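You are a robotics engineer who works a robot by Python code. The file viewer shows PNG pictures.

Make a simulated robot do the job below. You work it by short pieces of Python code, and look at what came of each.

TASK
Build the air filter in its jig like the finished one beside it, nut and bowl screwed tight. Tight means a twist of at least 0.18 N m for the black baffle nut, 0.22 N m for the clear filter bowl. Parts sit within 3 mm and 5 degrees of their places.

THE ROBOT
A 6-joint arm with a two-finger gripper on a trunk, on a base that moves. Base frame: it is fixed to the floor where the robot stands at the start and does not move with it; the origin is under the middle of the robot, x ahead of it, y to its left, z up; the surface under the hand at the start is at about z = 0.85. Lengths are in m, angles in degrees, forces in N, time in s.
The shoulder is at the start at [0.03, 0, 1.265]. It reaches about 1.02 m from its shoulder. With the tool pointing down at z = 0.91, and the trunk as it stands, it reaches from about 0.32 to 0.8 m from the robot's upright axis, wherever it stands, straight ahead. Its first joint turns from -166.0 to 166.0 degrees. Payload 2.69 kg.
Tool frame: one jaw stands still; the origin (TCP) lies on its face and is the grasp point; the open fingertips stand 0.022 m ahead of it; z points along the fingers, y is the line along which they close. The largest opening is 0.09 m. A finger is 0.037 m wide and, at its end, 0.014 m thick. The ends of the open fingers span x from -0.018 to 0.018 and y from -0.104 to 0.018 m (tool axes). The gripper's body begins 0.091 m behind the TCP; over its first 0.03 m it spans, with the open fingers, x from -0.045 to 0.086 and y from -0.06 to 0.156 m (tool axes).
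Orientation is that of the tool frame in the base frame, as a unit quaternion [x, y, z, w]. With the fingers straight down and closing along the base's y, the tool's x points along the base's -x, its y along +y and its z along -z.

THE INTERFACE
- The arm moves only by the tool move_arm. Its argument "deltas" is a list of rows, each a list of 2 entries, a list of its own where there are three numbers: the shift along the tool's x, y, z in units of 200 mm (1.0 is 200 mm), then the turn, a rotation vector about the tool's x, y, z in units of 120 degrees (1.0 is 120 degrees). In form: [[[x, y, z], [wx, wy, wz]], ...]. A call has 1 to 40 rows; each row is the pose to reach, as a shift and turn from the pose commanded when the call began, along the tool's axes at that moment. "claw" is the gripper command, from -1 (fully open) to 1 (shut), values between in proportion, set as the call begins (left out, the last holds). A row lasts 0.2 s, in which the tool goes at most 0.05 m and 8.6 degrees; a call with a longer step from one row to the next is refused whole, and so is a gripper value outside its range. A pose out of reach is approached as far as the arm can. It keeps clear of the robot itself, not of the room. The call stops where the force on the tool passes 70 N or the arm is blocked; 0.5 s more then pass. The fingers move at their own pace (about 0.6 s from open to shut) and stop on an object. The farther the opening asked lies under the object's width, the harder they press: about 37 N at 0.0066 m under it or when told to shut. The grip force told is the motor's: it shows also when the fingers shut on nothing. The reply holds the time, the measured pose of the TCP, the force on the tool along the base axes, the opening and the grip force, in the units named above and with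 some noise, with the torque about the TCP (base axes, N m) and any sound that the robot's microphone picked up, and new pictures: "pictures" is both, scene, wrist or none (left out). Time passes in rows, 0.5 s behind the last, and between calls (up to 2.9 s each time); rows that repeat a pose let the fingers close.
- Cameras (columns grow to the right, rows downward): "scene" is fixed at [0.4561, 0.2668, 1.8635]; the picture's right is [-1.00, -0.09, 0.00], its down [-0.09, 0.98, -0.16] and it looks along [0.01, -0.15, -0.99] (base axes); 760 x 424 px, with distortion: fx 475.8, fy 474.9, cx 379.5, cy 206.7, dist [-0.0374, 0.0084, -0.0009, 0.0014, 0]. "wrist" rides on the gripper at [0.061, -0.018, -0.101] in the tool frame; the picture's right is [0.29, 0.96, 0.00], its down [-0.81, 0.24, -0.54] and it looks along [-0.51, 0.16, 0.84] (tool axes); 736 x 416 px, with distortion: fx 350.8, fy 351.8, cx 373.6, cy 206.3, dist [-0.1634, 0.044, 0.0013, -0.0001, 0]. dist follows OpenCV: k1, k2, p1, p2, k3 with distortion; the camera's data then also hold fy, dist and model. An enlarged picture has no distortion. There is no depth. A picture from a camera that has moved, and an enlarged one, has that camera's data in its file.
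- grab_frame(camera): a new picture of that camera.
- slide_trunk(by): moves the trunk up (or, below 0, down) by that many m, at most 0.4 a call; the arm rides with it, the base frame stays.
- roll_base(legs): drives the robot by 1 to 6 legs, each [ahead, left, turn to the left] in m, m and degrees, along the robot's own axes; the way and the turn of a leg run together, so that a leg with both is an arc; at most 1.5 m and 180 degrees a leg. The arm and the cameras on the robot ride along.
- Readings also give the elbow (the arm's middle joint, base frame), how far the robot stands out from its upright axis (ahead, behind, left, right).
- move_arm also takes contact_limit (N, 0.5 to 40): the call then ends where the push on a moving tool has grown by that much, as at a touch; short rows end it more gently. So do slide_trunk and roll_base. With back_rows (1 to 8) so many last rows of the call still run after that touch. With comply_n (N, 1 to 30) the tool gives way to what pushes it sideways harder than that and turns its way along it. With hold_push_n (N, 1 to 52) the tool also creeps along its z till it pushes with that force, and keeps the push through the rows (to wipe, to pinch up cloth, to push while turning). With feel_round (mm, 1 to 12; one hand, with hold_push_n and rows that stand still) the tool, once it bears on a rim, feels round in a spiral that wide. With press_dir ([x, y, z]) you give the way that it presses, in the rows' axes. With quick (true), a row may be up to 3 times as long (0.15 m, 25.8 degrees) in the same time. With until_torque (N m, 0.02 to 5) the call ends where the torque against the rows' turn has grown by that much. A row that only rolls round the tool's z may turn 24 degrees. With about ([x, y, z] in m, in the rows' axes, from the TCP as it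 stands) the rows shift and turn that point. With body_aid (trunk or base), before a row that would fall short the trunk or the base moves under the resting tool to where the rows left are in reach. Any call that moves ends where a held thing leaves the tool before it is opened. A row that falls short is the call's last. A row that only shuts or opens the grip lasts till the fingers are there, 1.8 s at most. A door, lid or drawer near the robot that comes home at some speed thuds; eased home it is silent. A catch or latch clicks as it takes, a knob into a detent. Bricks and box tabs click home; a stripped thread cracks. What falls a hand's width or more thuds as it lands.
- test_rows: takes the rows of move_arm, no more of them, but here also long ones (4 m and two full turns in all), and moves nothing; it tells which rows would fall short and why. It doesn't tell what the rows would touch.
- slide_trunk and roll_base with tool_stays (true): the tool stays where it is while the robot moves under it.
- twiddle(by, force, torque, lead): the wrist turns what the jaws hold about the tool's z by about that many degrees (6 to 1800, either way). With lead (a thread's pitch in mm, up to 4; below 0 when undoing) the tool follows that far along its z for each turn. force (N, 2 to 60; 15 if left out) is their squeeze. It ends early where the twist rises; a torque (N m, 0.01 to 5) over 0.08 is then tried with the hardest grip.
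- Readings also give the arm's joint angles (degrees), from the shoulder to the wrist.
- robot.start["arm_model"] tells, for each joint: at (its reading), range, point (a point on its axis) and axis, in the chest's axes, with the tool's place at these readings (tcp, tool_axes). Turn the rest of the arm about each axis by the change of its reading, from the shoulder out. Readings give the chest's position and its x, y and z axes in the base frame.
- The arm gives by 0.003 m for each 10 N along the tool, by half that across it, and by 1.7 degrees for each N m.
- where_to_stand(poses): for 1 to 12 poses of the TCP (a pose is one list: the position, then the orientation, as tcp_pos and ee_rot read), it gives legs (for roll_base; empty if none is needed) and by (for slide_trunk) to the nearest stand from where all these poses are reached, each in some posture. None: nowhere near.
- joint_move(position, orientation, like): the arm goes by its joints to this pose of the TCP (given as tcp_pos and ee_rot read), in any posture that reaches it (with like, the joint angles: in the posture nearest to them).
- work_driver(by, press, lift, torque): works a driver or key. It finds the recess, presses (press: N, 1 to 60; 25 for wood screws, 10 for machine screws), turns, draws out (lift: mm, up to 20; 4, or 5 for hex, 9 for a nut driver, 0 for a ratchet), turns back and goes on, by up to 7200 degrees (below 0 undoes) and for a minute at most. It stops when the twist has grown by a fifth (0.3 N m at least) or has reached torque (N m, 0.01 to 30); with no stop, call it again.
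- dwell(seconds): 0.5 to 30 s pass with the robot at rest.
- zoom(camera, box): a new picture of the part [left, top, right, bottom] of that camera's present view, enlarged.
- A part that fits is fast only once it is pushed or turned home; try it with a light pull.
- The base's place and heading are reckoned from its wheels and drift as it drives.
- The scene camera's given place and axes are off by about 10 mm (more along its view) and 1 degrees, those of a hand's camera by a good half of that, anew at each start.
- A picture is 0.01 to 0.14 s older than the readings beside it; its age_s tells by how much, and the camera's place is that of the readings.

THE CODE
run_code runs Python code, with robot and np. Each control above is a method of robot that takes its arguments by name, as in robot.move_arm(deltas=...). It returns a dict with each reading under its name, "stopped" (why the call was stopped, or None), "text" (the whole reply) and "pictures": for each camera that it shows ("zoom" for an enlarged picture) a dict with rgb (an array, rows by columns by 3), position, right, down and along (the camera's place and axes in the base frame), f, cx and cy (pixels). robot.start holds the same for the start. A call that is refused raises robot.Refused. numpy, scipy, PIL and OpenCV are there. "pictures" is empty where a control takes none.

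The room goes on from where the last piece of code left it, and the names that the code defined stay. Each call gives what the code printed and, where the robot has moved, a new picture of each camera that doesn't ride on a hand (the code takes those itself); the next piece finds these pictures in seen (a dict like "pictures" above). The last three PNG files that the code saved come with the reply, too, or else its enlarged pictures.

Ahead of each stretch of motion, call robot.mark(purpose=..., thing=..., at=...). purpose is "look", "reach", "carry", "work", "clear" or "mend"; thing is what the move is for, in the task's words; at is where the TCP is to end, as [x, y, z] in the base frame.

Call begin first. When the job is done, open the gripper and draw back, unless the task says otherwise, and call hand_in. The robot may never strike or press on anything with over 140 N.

Request:
begin()

```text
The code runs in /workdir/runs/start0.
t: 0.0
tcp_pos: [0.4934, -0.1994, 1.1988]
ee_rot: [0.0, 1.0, 0.001, -0.001]
force: [-0.4, -0.4, 0.9]
ft_torque: [-0.03, -0.01, 0.02]
grip_width: 0.0901
finger_force: 0.0
joint angles: [23.4, 20.1, 0.0, 106.7, 0.0, 53.1, -23.5]
elbow: [0.1929, -0.0693, 1.6342]
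trunk travel left (down, up): [-0.333, 0.207]
robot x, y, heading: [-0.0005, 0.0016, 0.1]
stands out: [0.552, 0.27, 0.27, 0.307]
chest position: [0.0034, -0.0013, 1.2636]
chest axes: [[1.0, 0.0, -0.0026], [0.0, 1.0, 0.001], [0.0026, -0.001, 1.0]]
at 0 s; pictures: scene
```

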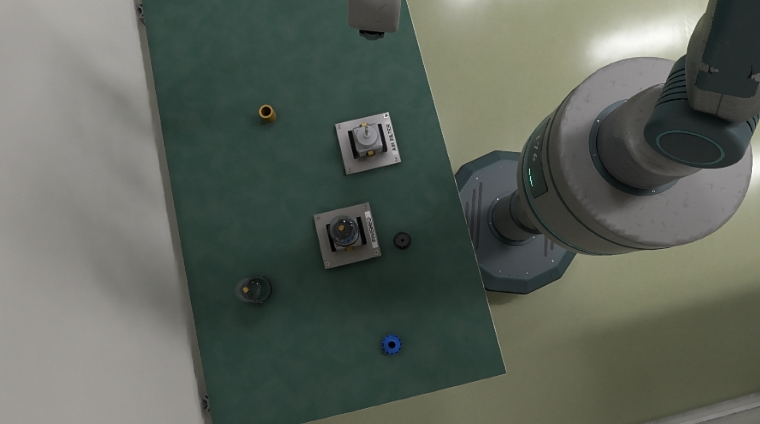

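```python
from PIL import Image
import cv2, json
print(robot.start.keys())
print(robot.start['arm_model'])
def save(p,name):
    Image.fromarray(np.asarray(p['rgb']).astype(np.uint8)).save(name)
r=robot.zoom(camera='scene',box=[320,100,420,180]); z1=r['pictures']['zoom']; save(z1,'z1.png')
print({k:v for k,v in z1.items() if k!='rgb'}, z1['rgb'].shape)
r=robot.zoom(camera='scene',box=[305,195,425,275]); z2=r['pictures']['zoom']; save(z2,'z2.png')
r=robot.grab_frame(camera='wrist'); w0=r['pictures']['wrist']; save(w0,'w0.png')
print({k:v for k,v in w0.items() if k!='rgb'})
print(r['text'])
```

```text
dict_keys(['stopped', 'text', 't', 'tcp_pos', 'ee_rot', 'force', 'ft_torque', 'grip_width', 'finger_force', 'joint angles', 'elbow', 'trunk travel left (down, up)', 'robot x, y, heading', 'stands out', 'chest position', 'chest axes', 'pictures', 'arm_model'])
{'at': [23.45, 20.12, 0.0, 106.66, 0.04, 53.14, -23.47], 'range': [[-164.0, 164.0], [-84.0, 118.0], [0.0, 0.0], [2.0, 147.0], [-164.0, 164.0], [-115.0, 115.0], [-172.0, 172.0]], 'point': [[0.0272, 0.001, -0.1724], [0.0268, 0.0012, 0.0007], [0.0649, -0.0153, 0.1151], [0.1879, -0.0687, 0.3685], [0.2977, -0.1164, 0.3287], [0.4852, -0.1977, 0.1769], [0.4855, -0.1977, 0.1069]], 'axis': [[0.0026, -0.001, -1.0], [0.3979, 0.9174, 0.0001], [0.0, 0.0, 0.0], [0.3979, 0.9174, 0.0001], [0.7363, -0.3193, -0.5965], [0.3983, 0.9173, 0.0006], [0.0041, -0.0011, -1.0]], 'slides': [False, False, False, False, False, False, False], 'tcp': [0.4862, -0.1979, -0.0611], 'tool_axes': [[-1.0, 0.0, -0.0041], [0.0, 1.0, -0.0011], [0.0041, -0.0011, -1.0]]}
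{'position': array([0.4561, 0.2668, 1.8635]), 'right': array([-0.9956, -0.0937,  0.    ]), 'down': array([-0.0925,  0.9835, -0.1554]), 'along': array([ 0.0146, -0.1547, -0.9878]), 'f': 2494.1, 'cx': 430.0, 'cy': 561.6, 'age_s': 0.031} (422, 760, 3)
{'position': array([ 0.4315, -0.2177,  1.301 ]), 'right': array([-0.2881,  0.9576,  0.0018]), 'down': array([0.8092, 0.2424, 0.5352]), 'along': array([ 0.5121,  0.1557, -0.8447]), 'f': 350.8, 'cx': 373.6, 'cy': 206.3, 'fy': 351.8, 'dist': array([-1.634e-01,  4.400e-02,  1.300e-03, -1.000e-04,  0.000e+00]), 'model': 'radial', 'age_s': 0.032}
taken
at 0 s; pictures: z1.png, z2.png, w0.png
```

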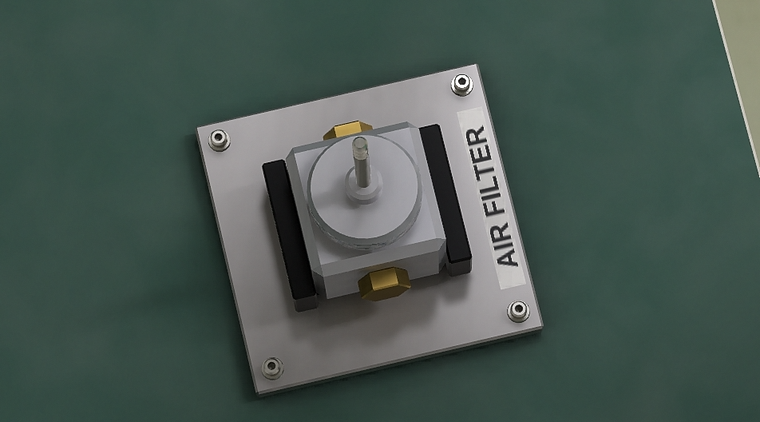

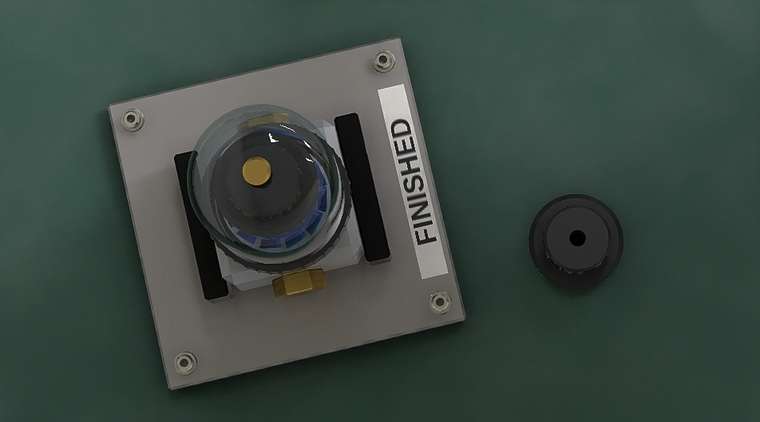

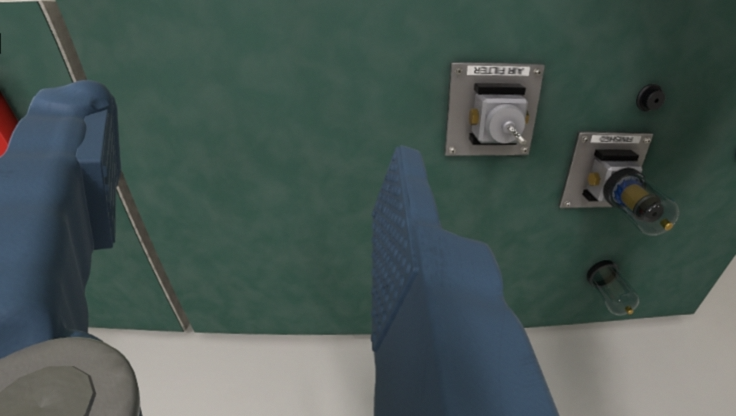

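```python
def zoom(cam,box,name=None):
    p=robot.zoom(camera=cam,box=[int(b) for b in box])['pictures']['zoom']
    if name: save(p,name)
    return p
wz1=zoom('wrist',[570,150,700,245],'a.png')
wz2=zoom('wrist',[440,75,560,160],'b.png')
wz3=zoom('wrist',[565,250,665,325],'c.png')
print({k:v for k,v in wz1.items() if k!='rgb'}, wz1['rgb'].shape)
```

```text
{'position': array([ 0.4315, -0.2177,  1.301 ]), 'right': array([-0.2881,  0.9576,  0.0018]), 'down': array([0.8092, 0.2424, 0.5352]), 'along': array([ 0.5121,  0.1557, -0.8447]), 'f': 1336.6, 'cx': -743.7, 'cy': 249.0, 'age_s': 0.032} (416, 736, 3)
at 0 s; pictures: a.png, b.png, c.png
```

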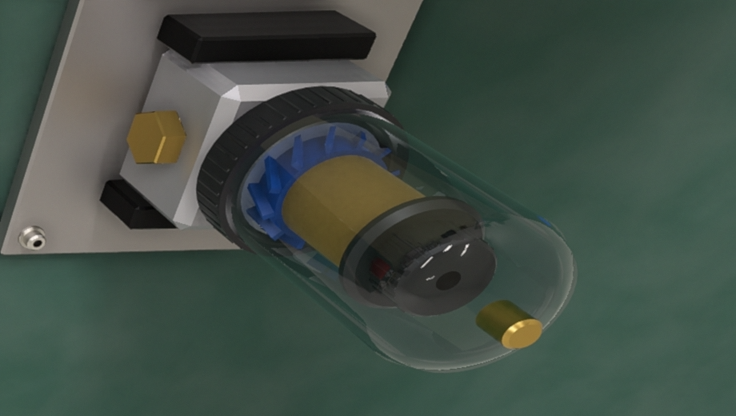

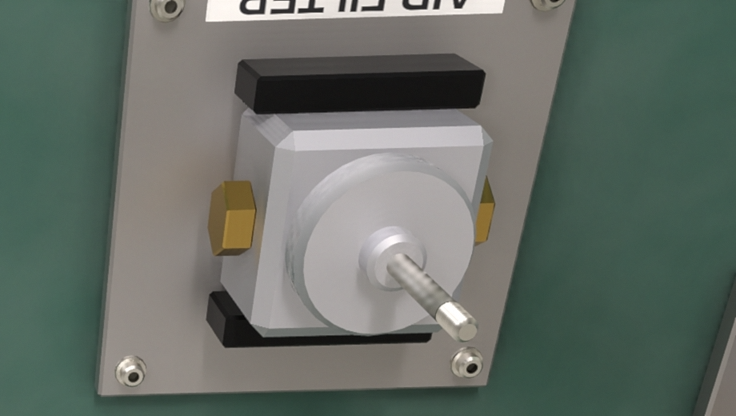

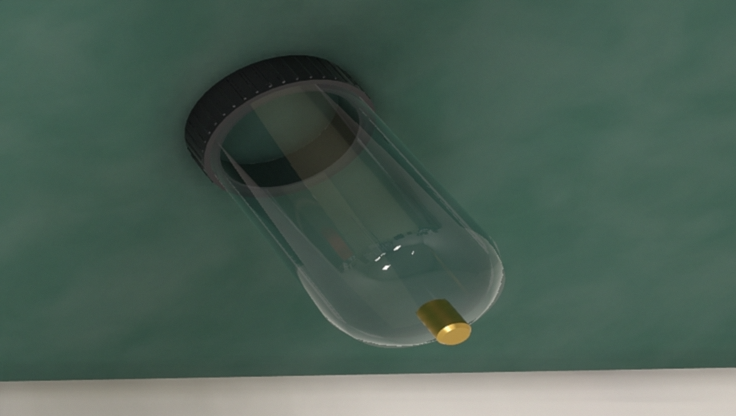

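```python
sz_el=zoom('scene',[237,93,297,133],'a.png')
sz_bowl=zoom('scene',[220,268,290,313],'b.png')
sz_blue=zoom('scene',[362,325,422,365],'c.png')
```

```text
at 0 s; pictures: a.png, b.png, c.png
```

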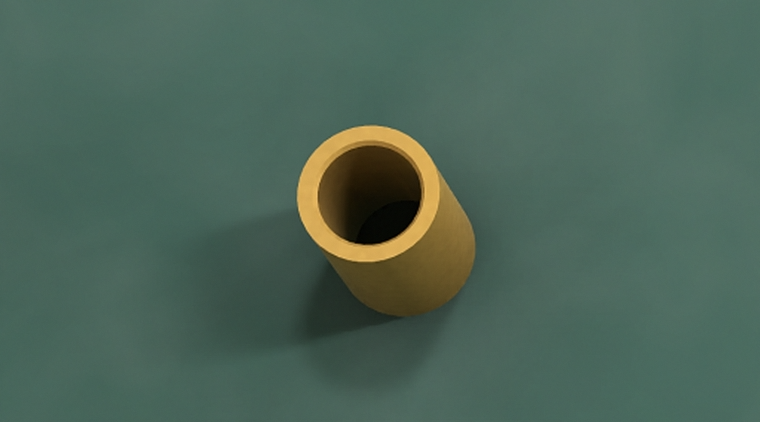

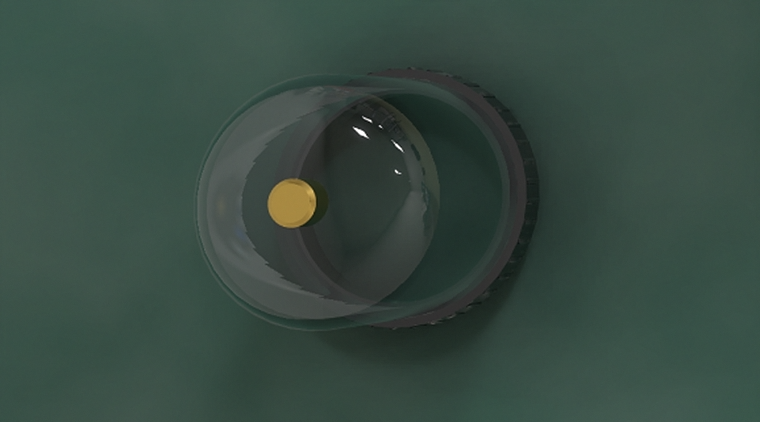

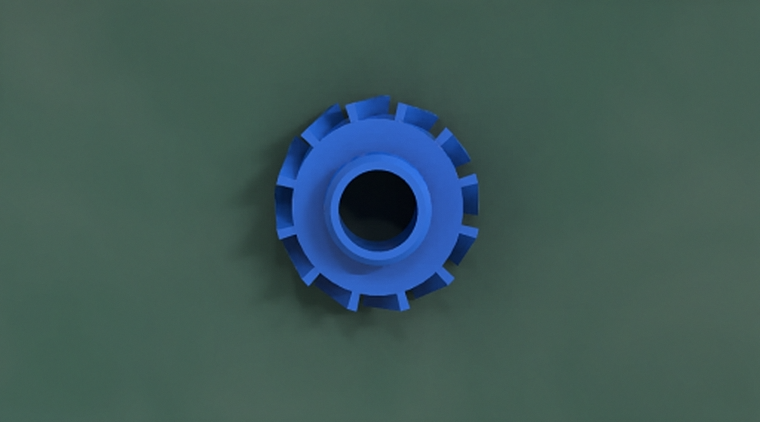

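```python
sz_nut=zoom('scene',[372,221,432,261],'a.png')
wz_nut=zoom('wrist',[620,78,684,116],'b.png')
wz_fin=zoom('wrist',[600,165,680,230],'c.png')
```

```text
at 0 s; pictures: a.png, b.png, c.png
```

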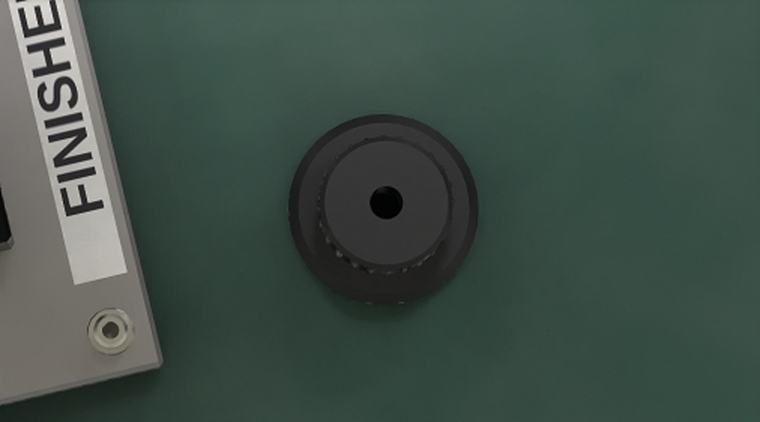

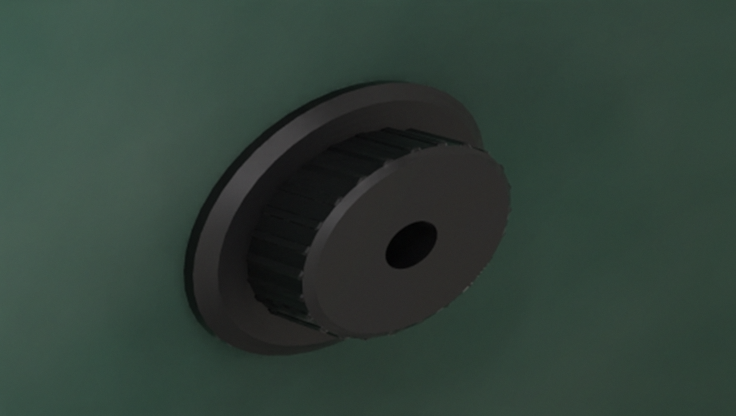

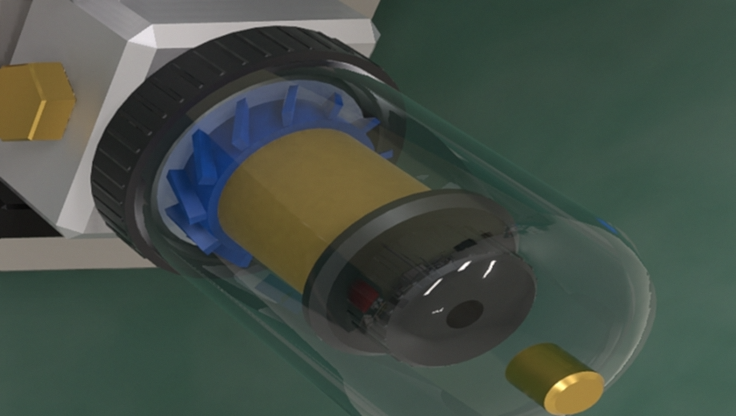

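```python
from scipy.spatial.transform import Rotation as Rot
from scipy.optimize import least_squares
np.set_printoptions(precision=4,suppress=True,linewidth=160)
def camR(p):
    M=np.array([p['right'],p['down'],p['along']]).T
    U,_,Vt=np.linalg.svd(M); return U@Vt
def norm_uv(p,u,v):
    if 'dist' in p:
        K=np.array([[p['f'],0,p['cx']],[0,p.get('fy',p['f']),p['cy']],[0,0,1]])
        q=cv2.undistortPointsIter(np.array([[[u,v]]],float),K,np.array(p['dist']),None,None,(3,100,1e-9))[0,0]
        return q
    return np.array([(u-p['cx'])/p['f'],(v-p['cy'])/p['f']])
def ray(p,u,v):
    q=norm_uv(p,u,v); d=camR(p)@np.array([q[0],q[1],1]); return np.array(p['position']),d/np.linalg.norm(d)
def onz(p,u,v,z):
    o,d=ray(p,u,v); return o+d*(z-o[2])/d[2]
def tri(rays):
    A=np.zeros((3,3));b=np.zeros(3)
    for o,d in rays:
        M=np.eye(3)-np.outer(d,d);A+=M;b+=M@o
    X=np.linalg.solve(A,b)
    return X,[np.linalg.norm(np.cross(X-o,d)) for o,d in rays]
print('rod tip',tri([ray(z1,360,144),ray(wz2,467,332)]))
print('fin drain',tri([ray(z2,257,171),ray(wz1,522,334)]))
print('bowl drain',tri([ray(sz_bowl,291,203),ray(wz3,454,334)]))
print('nut hole',tri([ray(sz_nut,386,202),ray(wz_nut,411,245)]))
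print('screw',tri([ray(z1,219,137),ray(wz2,133,375)]))
print('screw',tri([ray(z1,271,366),ray(wz2,470,368)]))
print('screw',tri([ray(z2,131,119),ray(wz1,36,240)]))
print('el base',onz(sz_el,407,250,.85),'blue',onz(sz_blue,377,205,.86))
```

```text
rod tip (array([ 0.5117, -0.0284,  0.9685]), [np.float64(0.0016419568763918959), np.float64(0.0016419568763919156)])
fin drain (array([0.5358, 0.1766, 1.0052]), [np.float64(0.002012214889926973), np.float64(0.002012214889926868)])
bowl drain (array([0.7098, 0.3056, 0.958 ]), [np.float64(0.003562066531885434), np.float64(0.0035620665318856297)])
nut hole (array([0.4182, 0.1776, 0.8732]), [np.float64(0.002025767576695499), np.float64(0.0020257675766955537)])
screw (array([ 0.5772, -0.0599,  0.8667]), [np.float64(0.0024626674191089155), np.float64(0.0024626674191092295)])
screw (array([0.5455, 0.0357, 0.868 ]), [np.float64(0.0024559063428996916), np.float64(0.0024559063428997124)])
screw (array([0.6013, 0.1459, 0.8691]), [np.float64(0.002682751193235981), np.float64(0.002682751193235917)])
el base [ 0.7346 -0.0716  0.85  ] blue [0.4193 0.3925 0.86  ]
at 0 s; pictures: none, as the robot has not moved
```

```python
def project(p,X):
    q=camR(p).T@(np.asarray(X,float)-np.array(p['position']))
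    x,y=q[0]/q[2],q[1]/q[2]
    if 'dist' in p:
        k1,k2,p1,p2,k3=p['dist']; r2=x*x+y*y; g=1+k1*r2+k2*r2*r2+k3*r2**3
        x,y=x*g+2*p1*x*y+p2*(r2+2*x*x), y*g+p1*(r2+2*y*y)+2*p2*x*y
    return np.array([p['cx']+p['f']*x,p['cy']+p.get('fy',p['f'])*y])
def grab(cam,name=None):
    r=robot.grab_frame(camera=cam); p=r['pictures'][cam]
    if name: save(p,name)
    return p
def zoom_at(cam,full,uv,k=6,name=None):
    H,W=full['rgb'].shape[:2]; w=W/k;h=H/k
    l=int(np.clip(uv[0]-w/2,0,W-w)); t=int(np.clip(uv[1]-h/2,0,H-h))
    return zoom(cam,[l,t,l+int(w),t+int(h)],name)
s0=grab('scene'); w0=grab('wrist')
r=robot.grab_frame(camera='wrist'); print(r.keys())
for i in range(3):
    p=grab('wrist'); print(p['position'],p['right'],p['down'],p['along'])
scr_s={'A1':(339,126),'A2':(386,116),'A3':(396,159),'A4':(349,170),'F1':(318,218),'F2':(366,207),'F3':(377,253),'F4':(327,265)}
scr_w={'A1':(451,149),'A2':(459,69),'A3':(537,71),'A4':(523,149),'F1':(566,204),'F2':(586,139),'F3':(647,139)}
ZS={k:zoom_at('scene',s0,uv) for k,uv in scr_s.items()}
ZW0={k:zoom_at('wrist',w0,uv) for k,uv in scr_w.items()}
def tozoom(full,z,uv):
    o,d=ray(full,*uv); return project(z,np.array(z['position'])+d)
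def crop(p,uv,h=30,s=3,marks=()):
    M=np.array([[s,0,-(uv[0]-h)*s],[0,s,-(uv[1]-h)*s]],float)
    im=cv2.warpAffine(np.ascontiguousarray(p['rgb']).astype(np.uint8),M,(int(2*h*s),int(2*h*s)),flags=cv2.INTER_CUBIC)
    for m in marks:
        q=M@np.array([m[0],m[1],1]); cv2.drawMarker(im,(int(round(q[0])),int(round(q[1]))),(255,0,0),cv2.MARKER_CROSS,9,1)
    return im
def montage(ims,name,cols=5):
    while len(ims)%cols: ims=ims+[np.zeros_like(ims[0])]
    Image.fromarray(np.vstack([np.hstack(ims[i:i+cols]) for i in range(0,len(ims),cols)])).save(name)
montage([crop(ZS[k],tozoom(s0,ZS[k],uv)) for k,uv in scr_s.items()]+[crop(ZW0[k],tozoom(w0,ZW0[k],uv)) for k,uv in scr_w.items()],'a.png')
```

```text
dict_keys(['stopped', 'text', 'taken', 'pictures'])
[ 0.4315 -0.2177  1.301 ] [-0.2881  0.9576  0.0018] [0.8092 0.2424 0.5352] [ 0.5121  0.1557 -0.8447]
[ 0.4315 -0.2177  1.301 ] [-0.2881  0.9576  0.0018] [0.8092 0.2424 0.5352] [ 0.5121  0.1557 -0.8447]
[ 0.4315 -0.2177  1.301 ] [-0.2881  0.9576  0.0018] [0.8092 0.2424 0.5352] [ 0.5121  0.1557 -0.8447]
at 0 s; pictures: a.png
```

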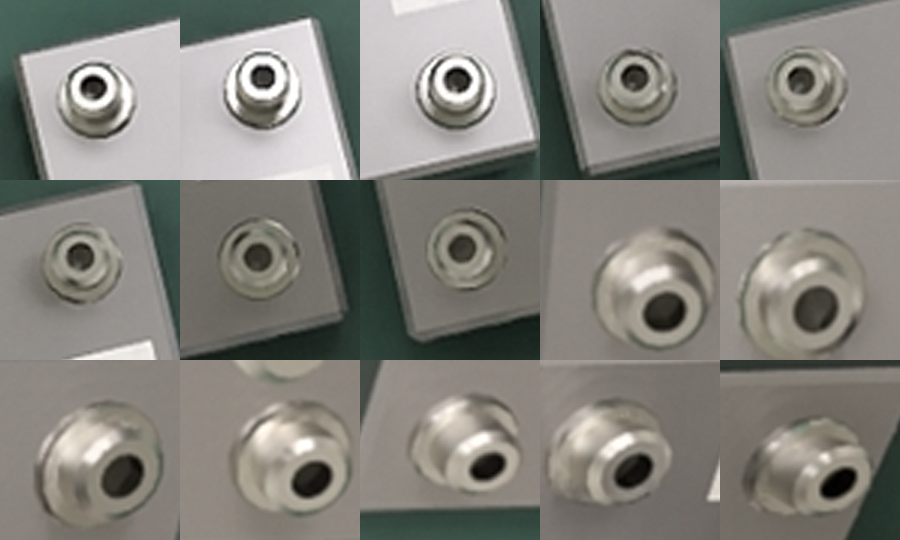

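```python
from scipy import ndimage as ndi
def darkblob(p,uv,h=20,minr=3):
    g=np.asarray(p['rgb']).astype(float).mean(2)
    u,v=int(round(uv[0])),int(round(uv[1]))
    l,t=max(0,u-2*h),max(0,v-2*h)
    c=g[t:v+2*h+1,l:u+2*h+1]
    best=None
    for s in (minr,minr*1.4,minr*2,minr*2.8):
        L=ndi.gaussian_laplace(c,s)*s*s
        yy,xx=np.mgrid[:c.shape[0],:c.shape[1]]
        L[np.hypot(xx+l-uv[0],yy+t-uv[1])>h]=-1e9
        i=np.unravel_index(L.argmax(),L.shape)
        if best is None or L[i]>best[0]: best=(L[i],i,s)
    _,i,s=best
    rr=np.hypot(xx-i[1],yy-i[0])
    lo=np.percentile(c[rr<s*1.0],80); hi=np.percentile(c[(rr>s*1.6)&(rr<s*2.4)],50)
    m=c<(lo+hi)/2
    lab,n=ndi.label(m); b=ndi.binary_fill_holes(lab==lab[i])
    return np.array([xx[b].mean()+l,yy[b].mean()+t]),np.sqrt(b.sum()/np.pi)
OBS=[]  # (view, cam, name, normalized xy, pos, R, sigma)
def addobs(view,cam,name,p,uv,sig=1.0):
    global OBS
    OBS=[o for o in OBS if not(o['view']==view and o['name']==name)]
    OBS.append(dict(view=view,cam=cam,name=name,q=norm_uv(p,*uv),pos=np.array(p['position']),R=camR(p),sig=sig/p['f']))
ims=[]
for k,uv in scr_s.items():
    c,rad=darkblob(ZS[k],tozoom(s0,ZS[k],uv),h=12); addobs('s0','scene',k,ZS[k],c); ims.append(crop(ZS[k],c,marks=[c])); print(k,c,rad)
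for k,uv in scr_w.items():
    c,rad=darkblob(ZW0[k],tozoom(w0,ZW0[k],uv)+[9,11],h=12,minr=4); addobs('w0','wrist',k,ZW0[k],c); ims.append(crop(ZW0[k],c,marks=[c])); print(k,c,rad)
montage(ims,'a.png')
for k in scr_w:
    rs=[(o['pos'],(lambda d:d/np.linalg.norm(d))(o['R']@np.r_[o['q'],1])) for o in OBS if o['name']==k]
    print(k,tri(rs))
s_rod=zoom_at('scene',s0,(367,135)); w_rod=zoom_at('wrist',w0,(512,130))
s_fin=zoom_at('scene',s0,(343,230)); w_fin=zoom_at('wrist',w0,(655,215))
save(s_rod,'b.png'); save(w_rod,'c.png')
```

```text
A1 [388.  216.5] 4.370193722368317
A2 [383.5263 212.7895] 4.259537945889915
A3 [388.4308 213.4769] 4.54864184146723
A4 [388.2647 212.8824] 4.652426491681278
F1 [383.9701 212.9104] 4.61809077155419
F2 [383.0294 211.9412] 4.652426491681278
F3 [382. 212.] 4.686510657907603
F4 [391.0139 208.6111] 4.787307364817192
A1 [375.48   231.0733] 6.90988298942671
A2 [362.3495 234.4946] 7.694520051971082
A3 [365.2654 231.3148] 7.1809610472257885
A4 [370.6119 228.8507] 6.530966601401967
F1 [368.0674 217.6966] 5.322553886092406
F2 [353.9298 227.4561] 6.023896332520351
F3 [369.2857 229.2088] 5.382025607773058
A1 (array([ 0.5775, -0.0599,  0.8674]), [np.float64(0.0024784889105415307), np.float64(0.0024784889105416816)])
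A2 (array([ 0.4781, -0.0932,  0.8659]), [np.float64(0.0014996186177471723), np.float64(0.0014996186177473328)])
A3 (array([0.446 , 0.0024, 0.8679]), [np.float64(0.001560367959362395), np.float64(0.0015603679593623003)])
A4 (array([0.5452, 0.0356, 0.8689]), [np.float64(0.0023062406309334997), np.float64(0.0023062406309335695)])
F1 (array([0.6015, 0.1456, 0.8709]), [np.float64(0.002960539507017853), np.float64(0.0029605395070179006)])
F2 (array([0.5026, 0.1127, 0.87  ]), [np.float64(0.002185911459422127), np.float64(0.0021859114594221856)])
F3 (array([0.4706, 0.2076, 0.8711]), [np.float64(0.0022643501078207745), np.float64(0.0022643501078207263)])
at 0 s; pictures: a.png, b.png, c.png
```

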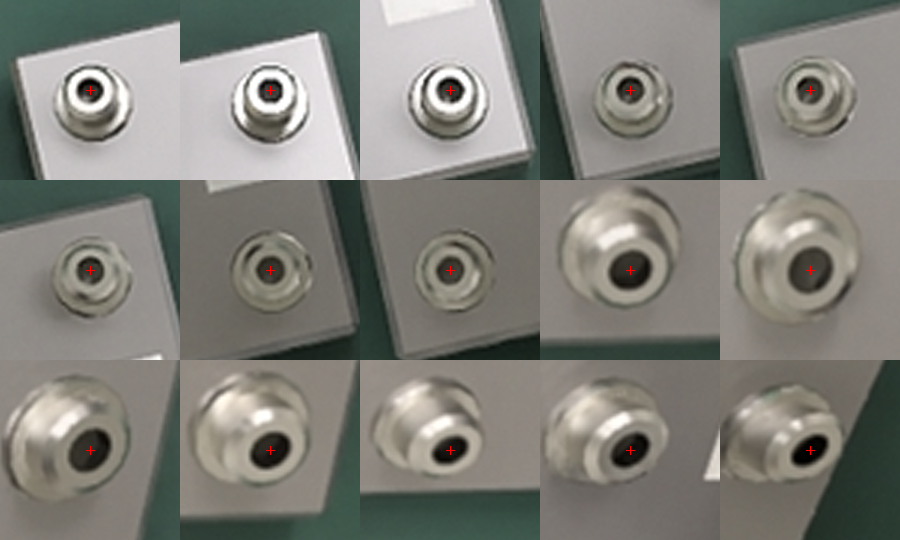

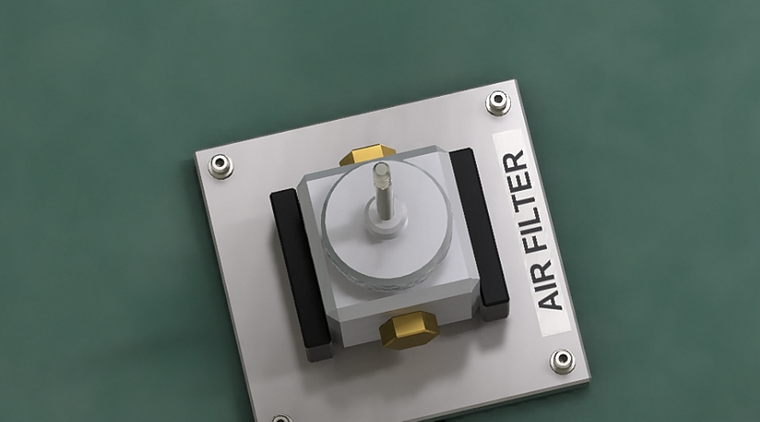

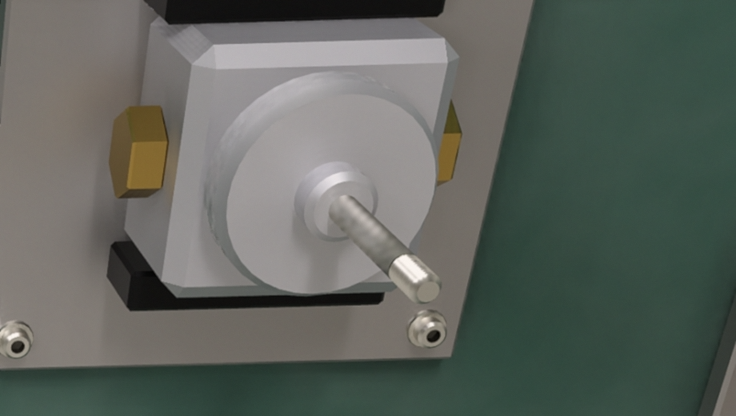

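```python
addobs('s0','scene','rod',s_rod,(381.5,168.5),1.5); addobs('w0','wrist','rod',w_rod,(427.5,291.5),1.5)
addobs('s0','scene','fdrain',z2,(257,171),1.5); addobs('w0','wrist','fdrain',wz1,(522,334.5),1.5)
addobs('s0','scene','bdrain',sz_bowl,(291,203),2); addobs('w0','wrist','bdrain',wz3,(454,334.5),1.5)
addobs('s0','scene','nut',sz_nut,(386,202),2); addobs('w0','wrist','nut',wz_nut,(411,245),2)
ST=dict(robot.start)
def upd(r):
    global ST
    if 'tcp_pos' in r: ST=r
    return r
def pose():
    return np.array(ST['tcp_pos'],float),Rot.from_quat(ST['ee_rot'])
R0=Rot.from_quat([0,1,0,0])
def Ryaw(y): return Rot.from_euler('z',y,degrees=True)*R0
def brief(r):
    R=Rot.from_quat(r['ee_rot']); e=(R*R0.inv()).as_euler('zyx',degrees=True)
    print('t',r['t'],'pos',r['tcp_pos'],'yaw,ty,tx',e.round(2),'F',r['force'],'T',r['ft_torque'],'w',r['grip_width'],'ff',r['finger_force'],'stop',r['stopped'])
def rows_from(poses,base=None):
    p0,r0=base or pose()
    return [[list(map(float,r0.inv().apply(p-p0)/0.2)),list(map(float,(r0.inv()*R).as_rotvec(degrees=True)/120))] for p,R in poses]
def path(pts,Rend=None,vmax=0.045,wmax=7.5,acc=0.015,blend=0.04,base=None):
    # rounded polyline, eased speed
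    p0,r0=base or pose(); P=[p0]+[np.array(p,float) for p in pts]
    D=[P[0]]
    for i in range(1,len(P)-1):
        a,b=P[i-1]-P[i],P[i+1]-P[i]; la,lb=np.linalg.norm(a),np.linalg.norm(b)
        A=P[i]+a/la*min(blend,la/2); B=P[i]+b/lb*min(blend,lb/2)
        for t in np.linspace(0,1,12): D.append((1-t)**2*A+2*t*(1-t)*P[i]+t*t*B)
    D.append(P[-1]); D=np.array(D); s=np.r_[0,np.cumsum(np.linalg.norm(np.diff(D,axis=0),axis=1))]; L=s[-1]
    rv=(r0.inv()*(Rend or r0)).as_rotvec(degrees=True) if Rend is not None else np.zeros(3); ang=np.linalg.norm(rv)
    for n in range(1,200):
        k=np.arange(n); w=np.minimum(np.minimum(k+0.7,n-k-0.3),vmax/acc); w=w/w.sum()
        if (w*L<=np.minimum(vmax,acc*np.minimum(k+0.7,n-k-0.3))+1e-9).all() and w.max()*ang<=wmax: break
    f=np.cumsum(w)
    return [(np.array([np.interp(x*L,s,D[:,j]) for j in range(3)]),r0*Rot.from_rotvec(rv*x,degrees=True)) for x in f]
def go(pts,Rend=None,vmax=0.045,acc=0.015,blend=0.04,pictures='none',**kw):
    rows=rows_from(path(pts,Rend,vmax=vmax,acc=acc,blend=blend))
    r=upd(robot.move_arm(deltas=rows,pictures=pictures,**kw)); print(len(rows),'rows',end=' '); brief(r); return r
p0,r0=pose()
HE_R=r0.as_matrix().T@camR(w0); HE_t=r0.inv().apply(np.array(w0['position'])-p0); print(HE_t,HE_R.T)
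PTS={}
for k in set(o['name'] for o in OBS):
    rs=[(o['pos'],(lambda d:d/np.linalg.norm(d))(o['R']@np.r_[o['q'],1])) for o in OBS if o['name']==k]
    if len(rs)>1: PTS[k]=tri(rs)[0]
PTS['F4']=PTS['F1']+PTS['F3']-PTS['F2']; PTS['blue']=np.array([.4193,.3925,.87]); PTS['el']=np.array([.7346,-.0716,.89])
def simview(p,R):
    c=dict(w0); c['position']=np.array(p)+R.apply(HE_t); M=R.as_matrix()@HE_R; c['right'],c['down'],c['along']=M.T
    im=np.array(w0['rgb']).astype(np.uint8).copy(); f=im.astype(int); m=(f[...,2]>f[...,1]+8); im[~m]=(30,50,40)
    for k,X in PTS.items():
        q=M.T@(X-c['position'])
        if q[2]<=0 or np.hypot(q[0],q[1])/q[2]>1.6: continue
        u,v=project(c,X); cv2.circle(im,(int(u),int(v)),3,(255,255,0),-1); cv2.putText(im,k,(int(u)+4,int(v)),0,0.45,(255,255,255),1)
    return im
Rg=Ryaw(40); tg=PTS['blue']+Rg.apply([0,0.023,0]); print(tg)
montage([simview([.455,.03,1.125],Ryaw(15)),simview([.445,.08,1.11],Ryaw(20)),simview([.425,.24,1.06],Ryaw(30)),simview([tg[0],tg[1],.93],Rg)],'a.png',2)
```

```text
[ 0.0621 -0.0181 -0.1021] [[ 0.2881  0.9576  0.0007]
 [-0.8081  0.2435 -0.5364]
 [-0.5138  0.154   0.844 ]]
[0.4045 0.4101 0.87  ]
at 0 s; pictures: a.png
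```

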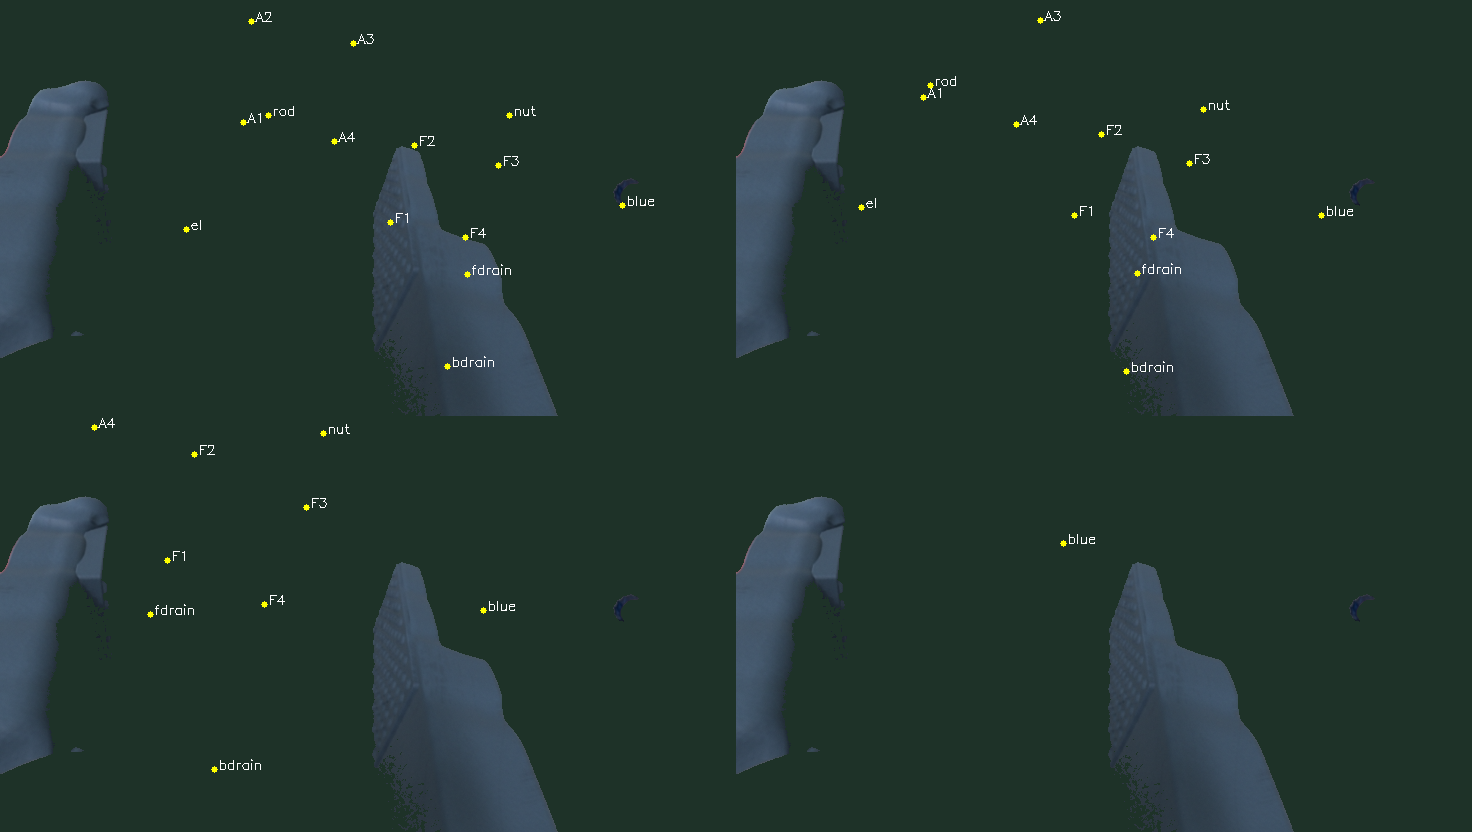

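```python
robot.mark(purpose='reach',thing='blue deflector',at=[0.405,0.41,0.875])
r=go([[.452,.03,1.125]],Ryaw(15),pictures='wrist')
print(r['text'])
w1=grab('wrist','a.png'); p,R=pose(); print(R.inv().apply(np.array(w1['position'])-p),(R.as_matrix().T@camR(w1)).T, r['pictures']['wrist']['position'],w1['position'])
```

```text
9 rows t 3.0 pos [0.4492, 0.0308, 1.1246] yaw,ty,tx [15.06 -0.24 -0.08] F [-0.3, 0.3, 0.0] T [0.0, -0.04, 0.0] w 0.0901 ff 0.1 stop None
t: 3.0
tcp_pos: [0.4492, 0.0308, 1.1246]
ee_rot: [-0.131, 0.991, -0.001, 0.002]
force: [-0.3, 0.3, 0.0]
ft_torque: [0.0, -0.04, 0.0]
grip_width: 0.0901
finger_force: 0.1
joint angles: [-4.2, 17.3, 0.0, 125.5, -0.1, 36.8, -10.7]
elbow: [0.1872, 0.0113, 1.6383]
joints allow a turn about the tool's z of: [180.0, -160.0]
trunk travel left (down, up): [-0.333, 0.207]
robot x, y, heading: [-0.0005, 0.0016, 0.1]
stands out: [0.501, 0.27, 0.27, 0.27]
chest position: [0.0026, -0.0013, 1.265]
chest axes: [[1.0, 0.0, -0.0023], [0.0, 1.0, -0.0002], [0.0023, 0.0002, 1.0]]
[ 0.0615 -0.0178 -0.1029] [[ 0.2878  0.9577 -0.0024]
 [-0.809   0.2418 -0.5358]
 [-0.5125  0.1561  0.8444]] [ 0.394  -0.0022  1.2273] [ 0.394  -0.0022  1.2273]
at 3 s; pictures: scene, a.png
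```

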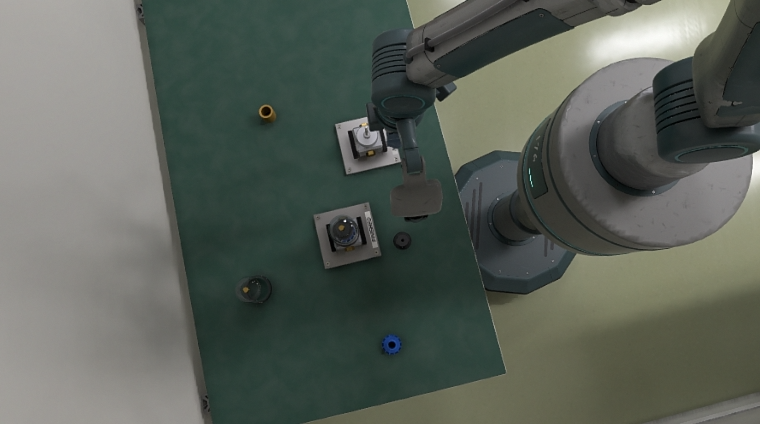

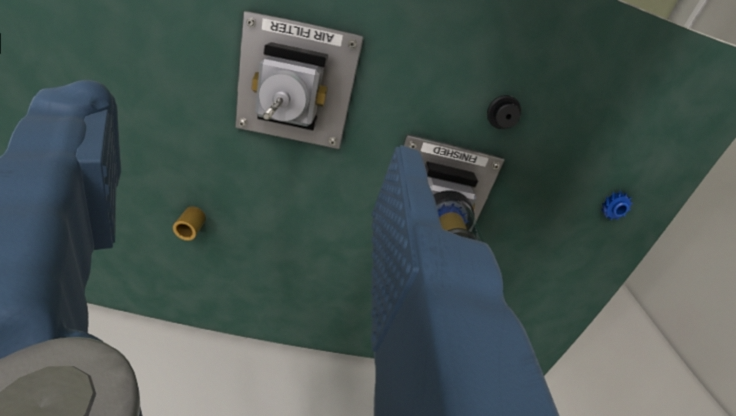

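```python
VIEWS={'w0':dict(p=np.array(robot.start['tcp_pos']),R=Rot.from_quat(robot.start['ee_rot']),full=w0,j=robot.start['joint angles']),'w1':dict(p=p,R=R,full=w1,j=ST['joint angles'])}
def get_marks(view,full,names,proj=None,h=25,minr=4):
    proj=proj or project; ims=[];out={}
    for k in names:
        z=zoom_at('wrist',full,proj(full,PTS[k])); c,rad=darkblob(z,proj(z,PTS[k]),h=h,minr=minr*(2.2 if k=='nut' else 1)); out[k]=(z,c)
        addobs(view,'wrist',k,z,c,2 if k=='nut' else 1); ims.append(crop(z,c,h=45,s=2,marks=[c])); print(k,c,round(rad,1),c-proj(z,PTS[k]))
    montage(ims,'m.png',4); return out
M1=get_marks('w1',w1,['A1','A2','A3','A4','F2','F3','nut'],h=30)
w1_rod=zoom_at('wrist',w1,(280,100),name='a.png'); w1_el=zoom_at('wrist',w1,(188,224)); w1_blue=zoom_at('wrist',w1,(617,206)); w1_nut=M1['nut'][0]
montage([np.array(x['rgb']).astype(np.uint8) for x in (w1_el,w1_blue,w1_nut)],'b.png',1)
```

```text
A1 [393.4318 207.8864] 8.4 [  4.8975 -11.165 ]
A2 [392.697  155.4026] 8.6 [  4.3179 -17.279 ]
A3 [388.3061 204.4857] 8.8 [ 11.2005 -16.4027]
A4 [388.     207.8828] 8.7 [ 10.1223 -10.871 ]
F2 [380.9364 207.8517] 8.7 [ 13.8372 -10.6068]
F3 [375.2228 210.7409] 7.8 [15.3676 -8.5952]
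nut [371.9109 212.2805] 17.0 [ 16.6558 -10.8422]
at 3 s; pictures: m.png, a.png, b.png
```

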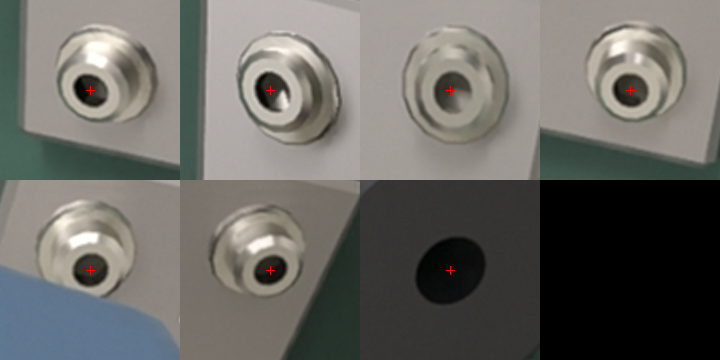

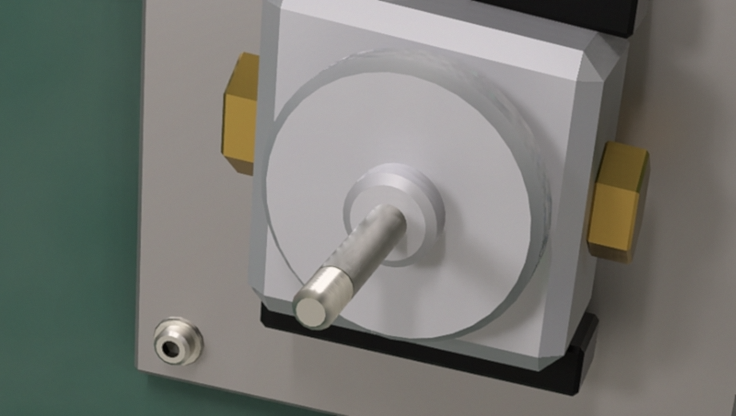

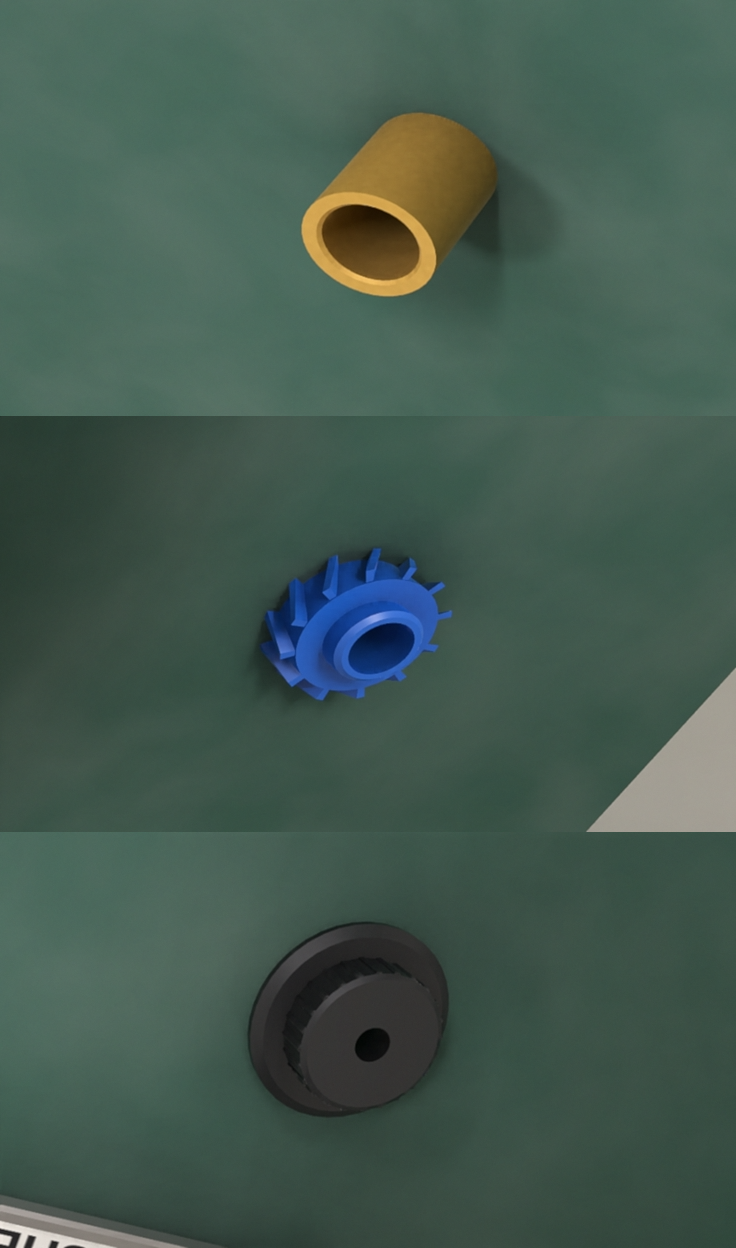

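```python
addobs('w1','wrist','rod',w1_rod,(310.5,312.5),1.5)
addobs('w1','wrist','A2',M1['A2'][0],M1['A2'][1]+[1.3,1.0],1.5)
addobs('w1','wrist','el',w1_el,(369.5,244),1.5); addobs('s0','scene','el',sz_el,(368.5,193.5),2)
addobs('w1','wrist','blue',w1_blue,(381,648.5-416),1.5); addobs('s0','scene','blue',sz_blue,(378,210),2)
r=go([[.423,.24,1.055]],Ryaw(32))
w2=grab('wrist','a.png'); p,R=pose(); VIEWS['w2']=dict(p=p,R=R,full=w2,j=ST['joint angles']); print(R.inv().apply(np.array(w2['position'])-p))
M2=get_marks('w2',w2,['A4','F1','F2','F3','F4','nut'],h=40,minr=5)
```

```text
8 rows t 5.8 pos [0.424, 0.2394, 1.058] yaw,ty,tx [31.94  0.05 -0.25] F [-0.1, -0.9, -0.3] T [-0.02, 0.0, -0.02] w 0.0901 ff 0.1 stop None
[ 0.059  -0.0174 -0.1005]
A4 [385.875   18.6505] 11.7 [32.6066 -3.9031]
F1 [422.3389 244.2065] 36.4 [25.695  21.3858]
F2 [423.9803 208.4535] 10.6 [33.8059 -0.3877]
F3 [420.7228 225.5025] 11.3 [36.6144  1.7676]
F4 [420.572  211.0185] 9.3 [33.0865 -2.2429]
nut [415.6539 115.612 ] 25.0 [39.0857  4.4737]
at 6 s; pictures: scene, a.png, m.png
```

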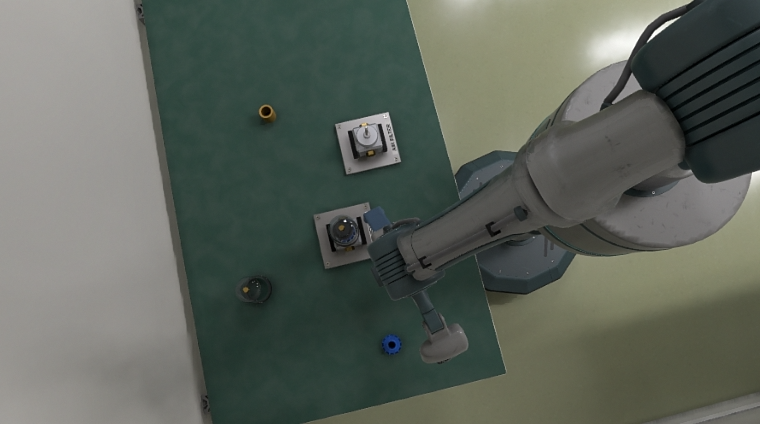

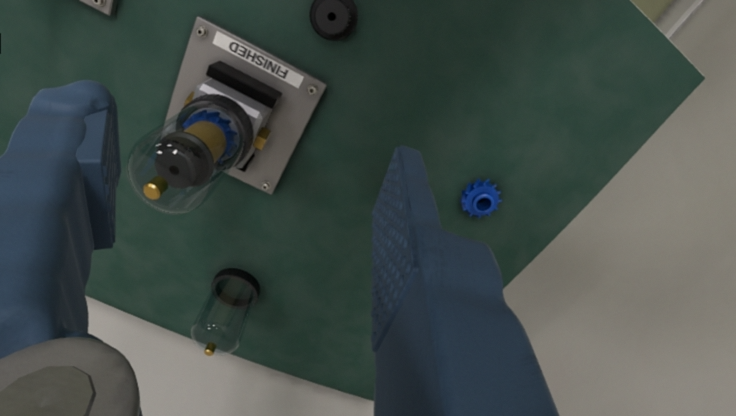

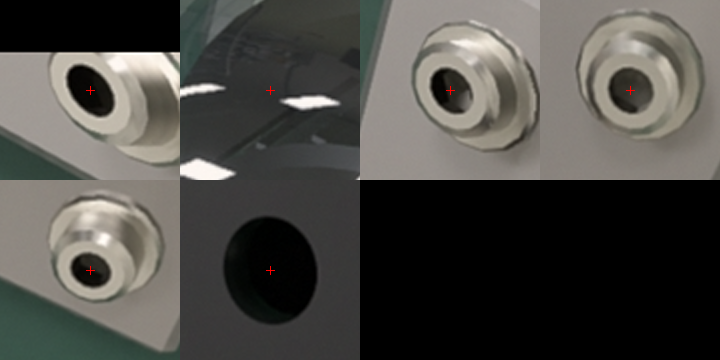

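```python
OBS=[o for o in OBS if not(o['view']=='w2' and o['name']=='F1')]
addobs('w2','wrist','F2',M2['F2'][0],M2['F2'][1]+[0.7,0.3],1.2)
w2_fin=zoom_at('wrist',w2,(165,180),name='a.png'); w2_fin3=zoom_at('wrist',w2,(195,140),k=2.6,name='b.png')
w2_finb=zoom_at('wrist',w2,(212,130),k=5)
w2_bowl=zoom_at('wrist',w2,(225,312),k=4); w2_blue=zoom_at('wrist',w2,(481,199)); w2_nut=M2['nut'][0]
montage([np.array(x['rgb']).astype(np.uint8) for x in (w2_bowl,w2_blue,w2_finb)],'c.png',1)
```

```text
at 6 s; pictures: a.png, b.png, c.png
```

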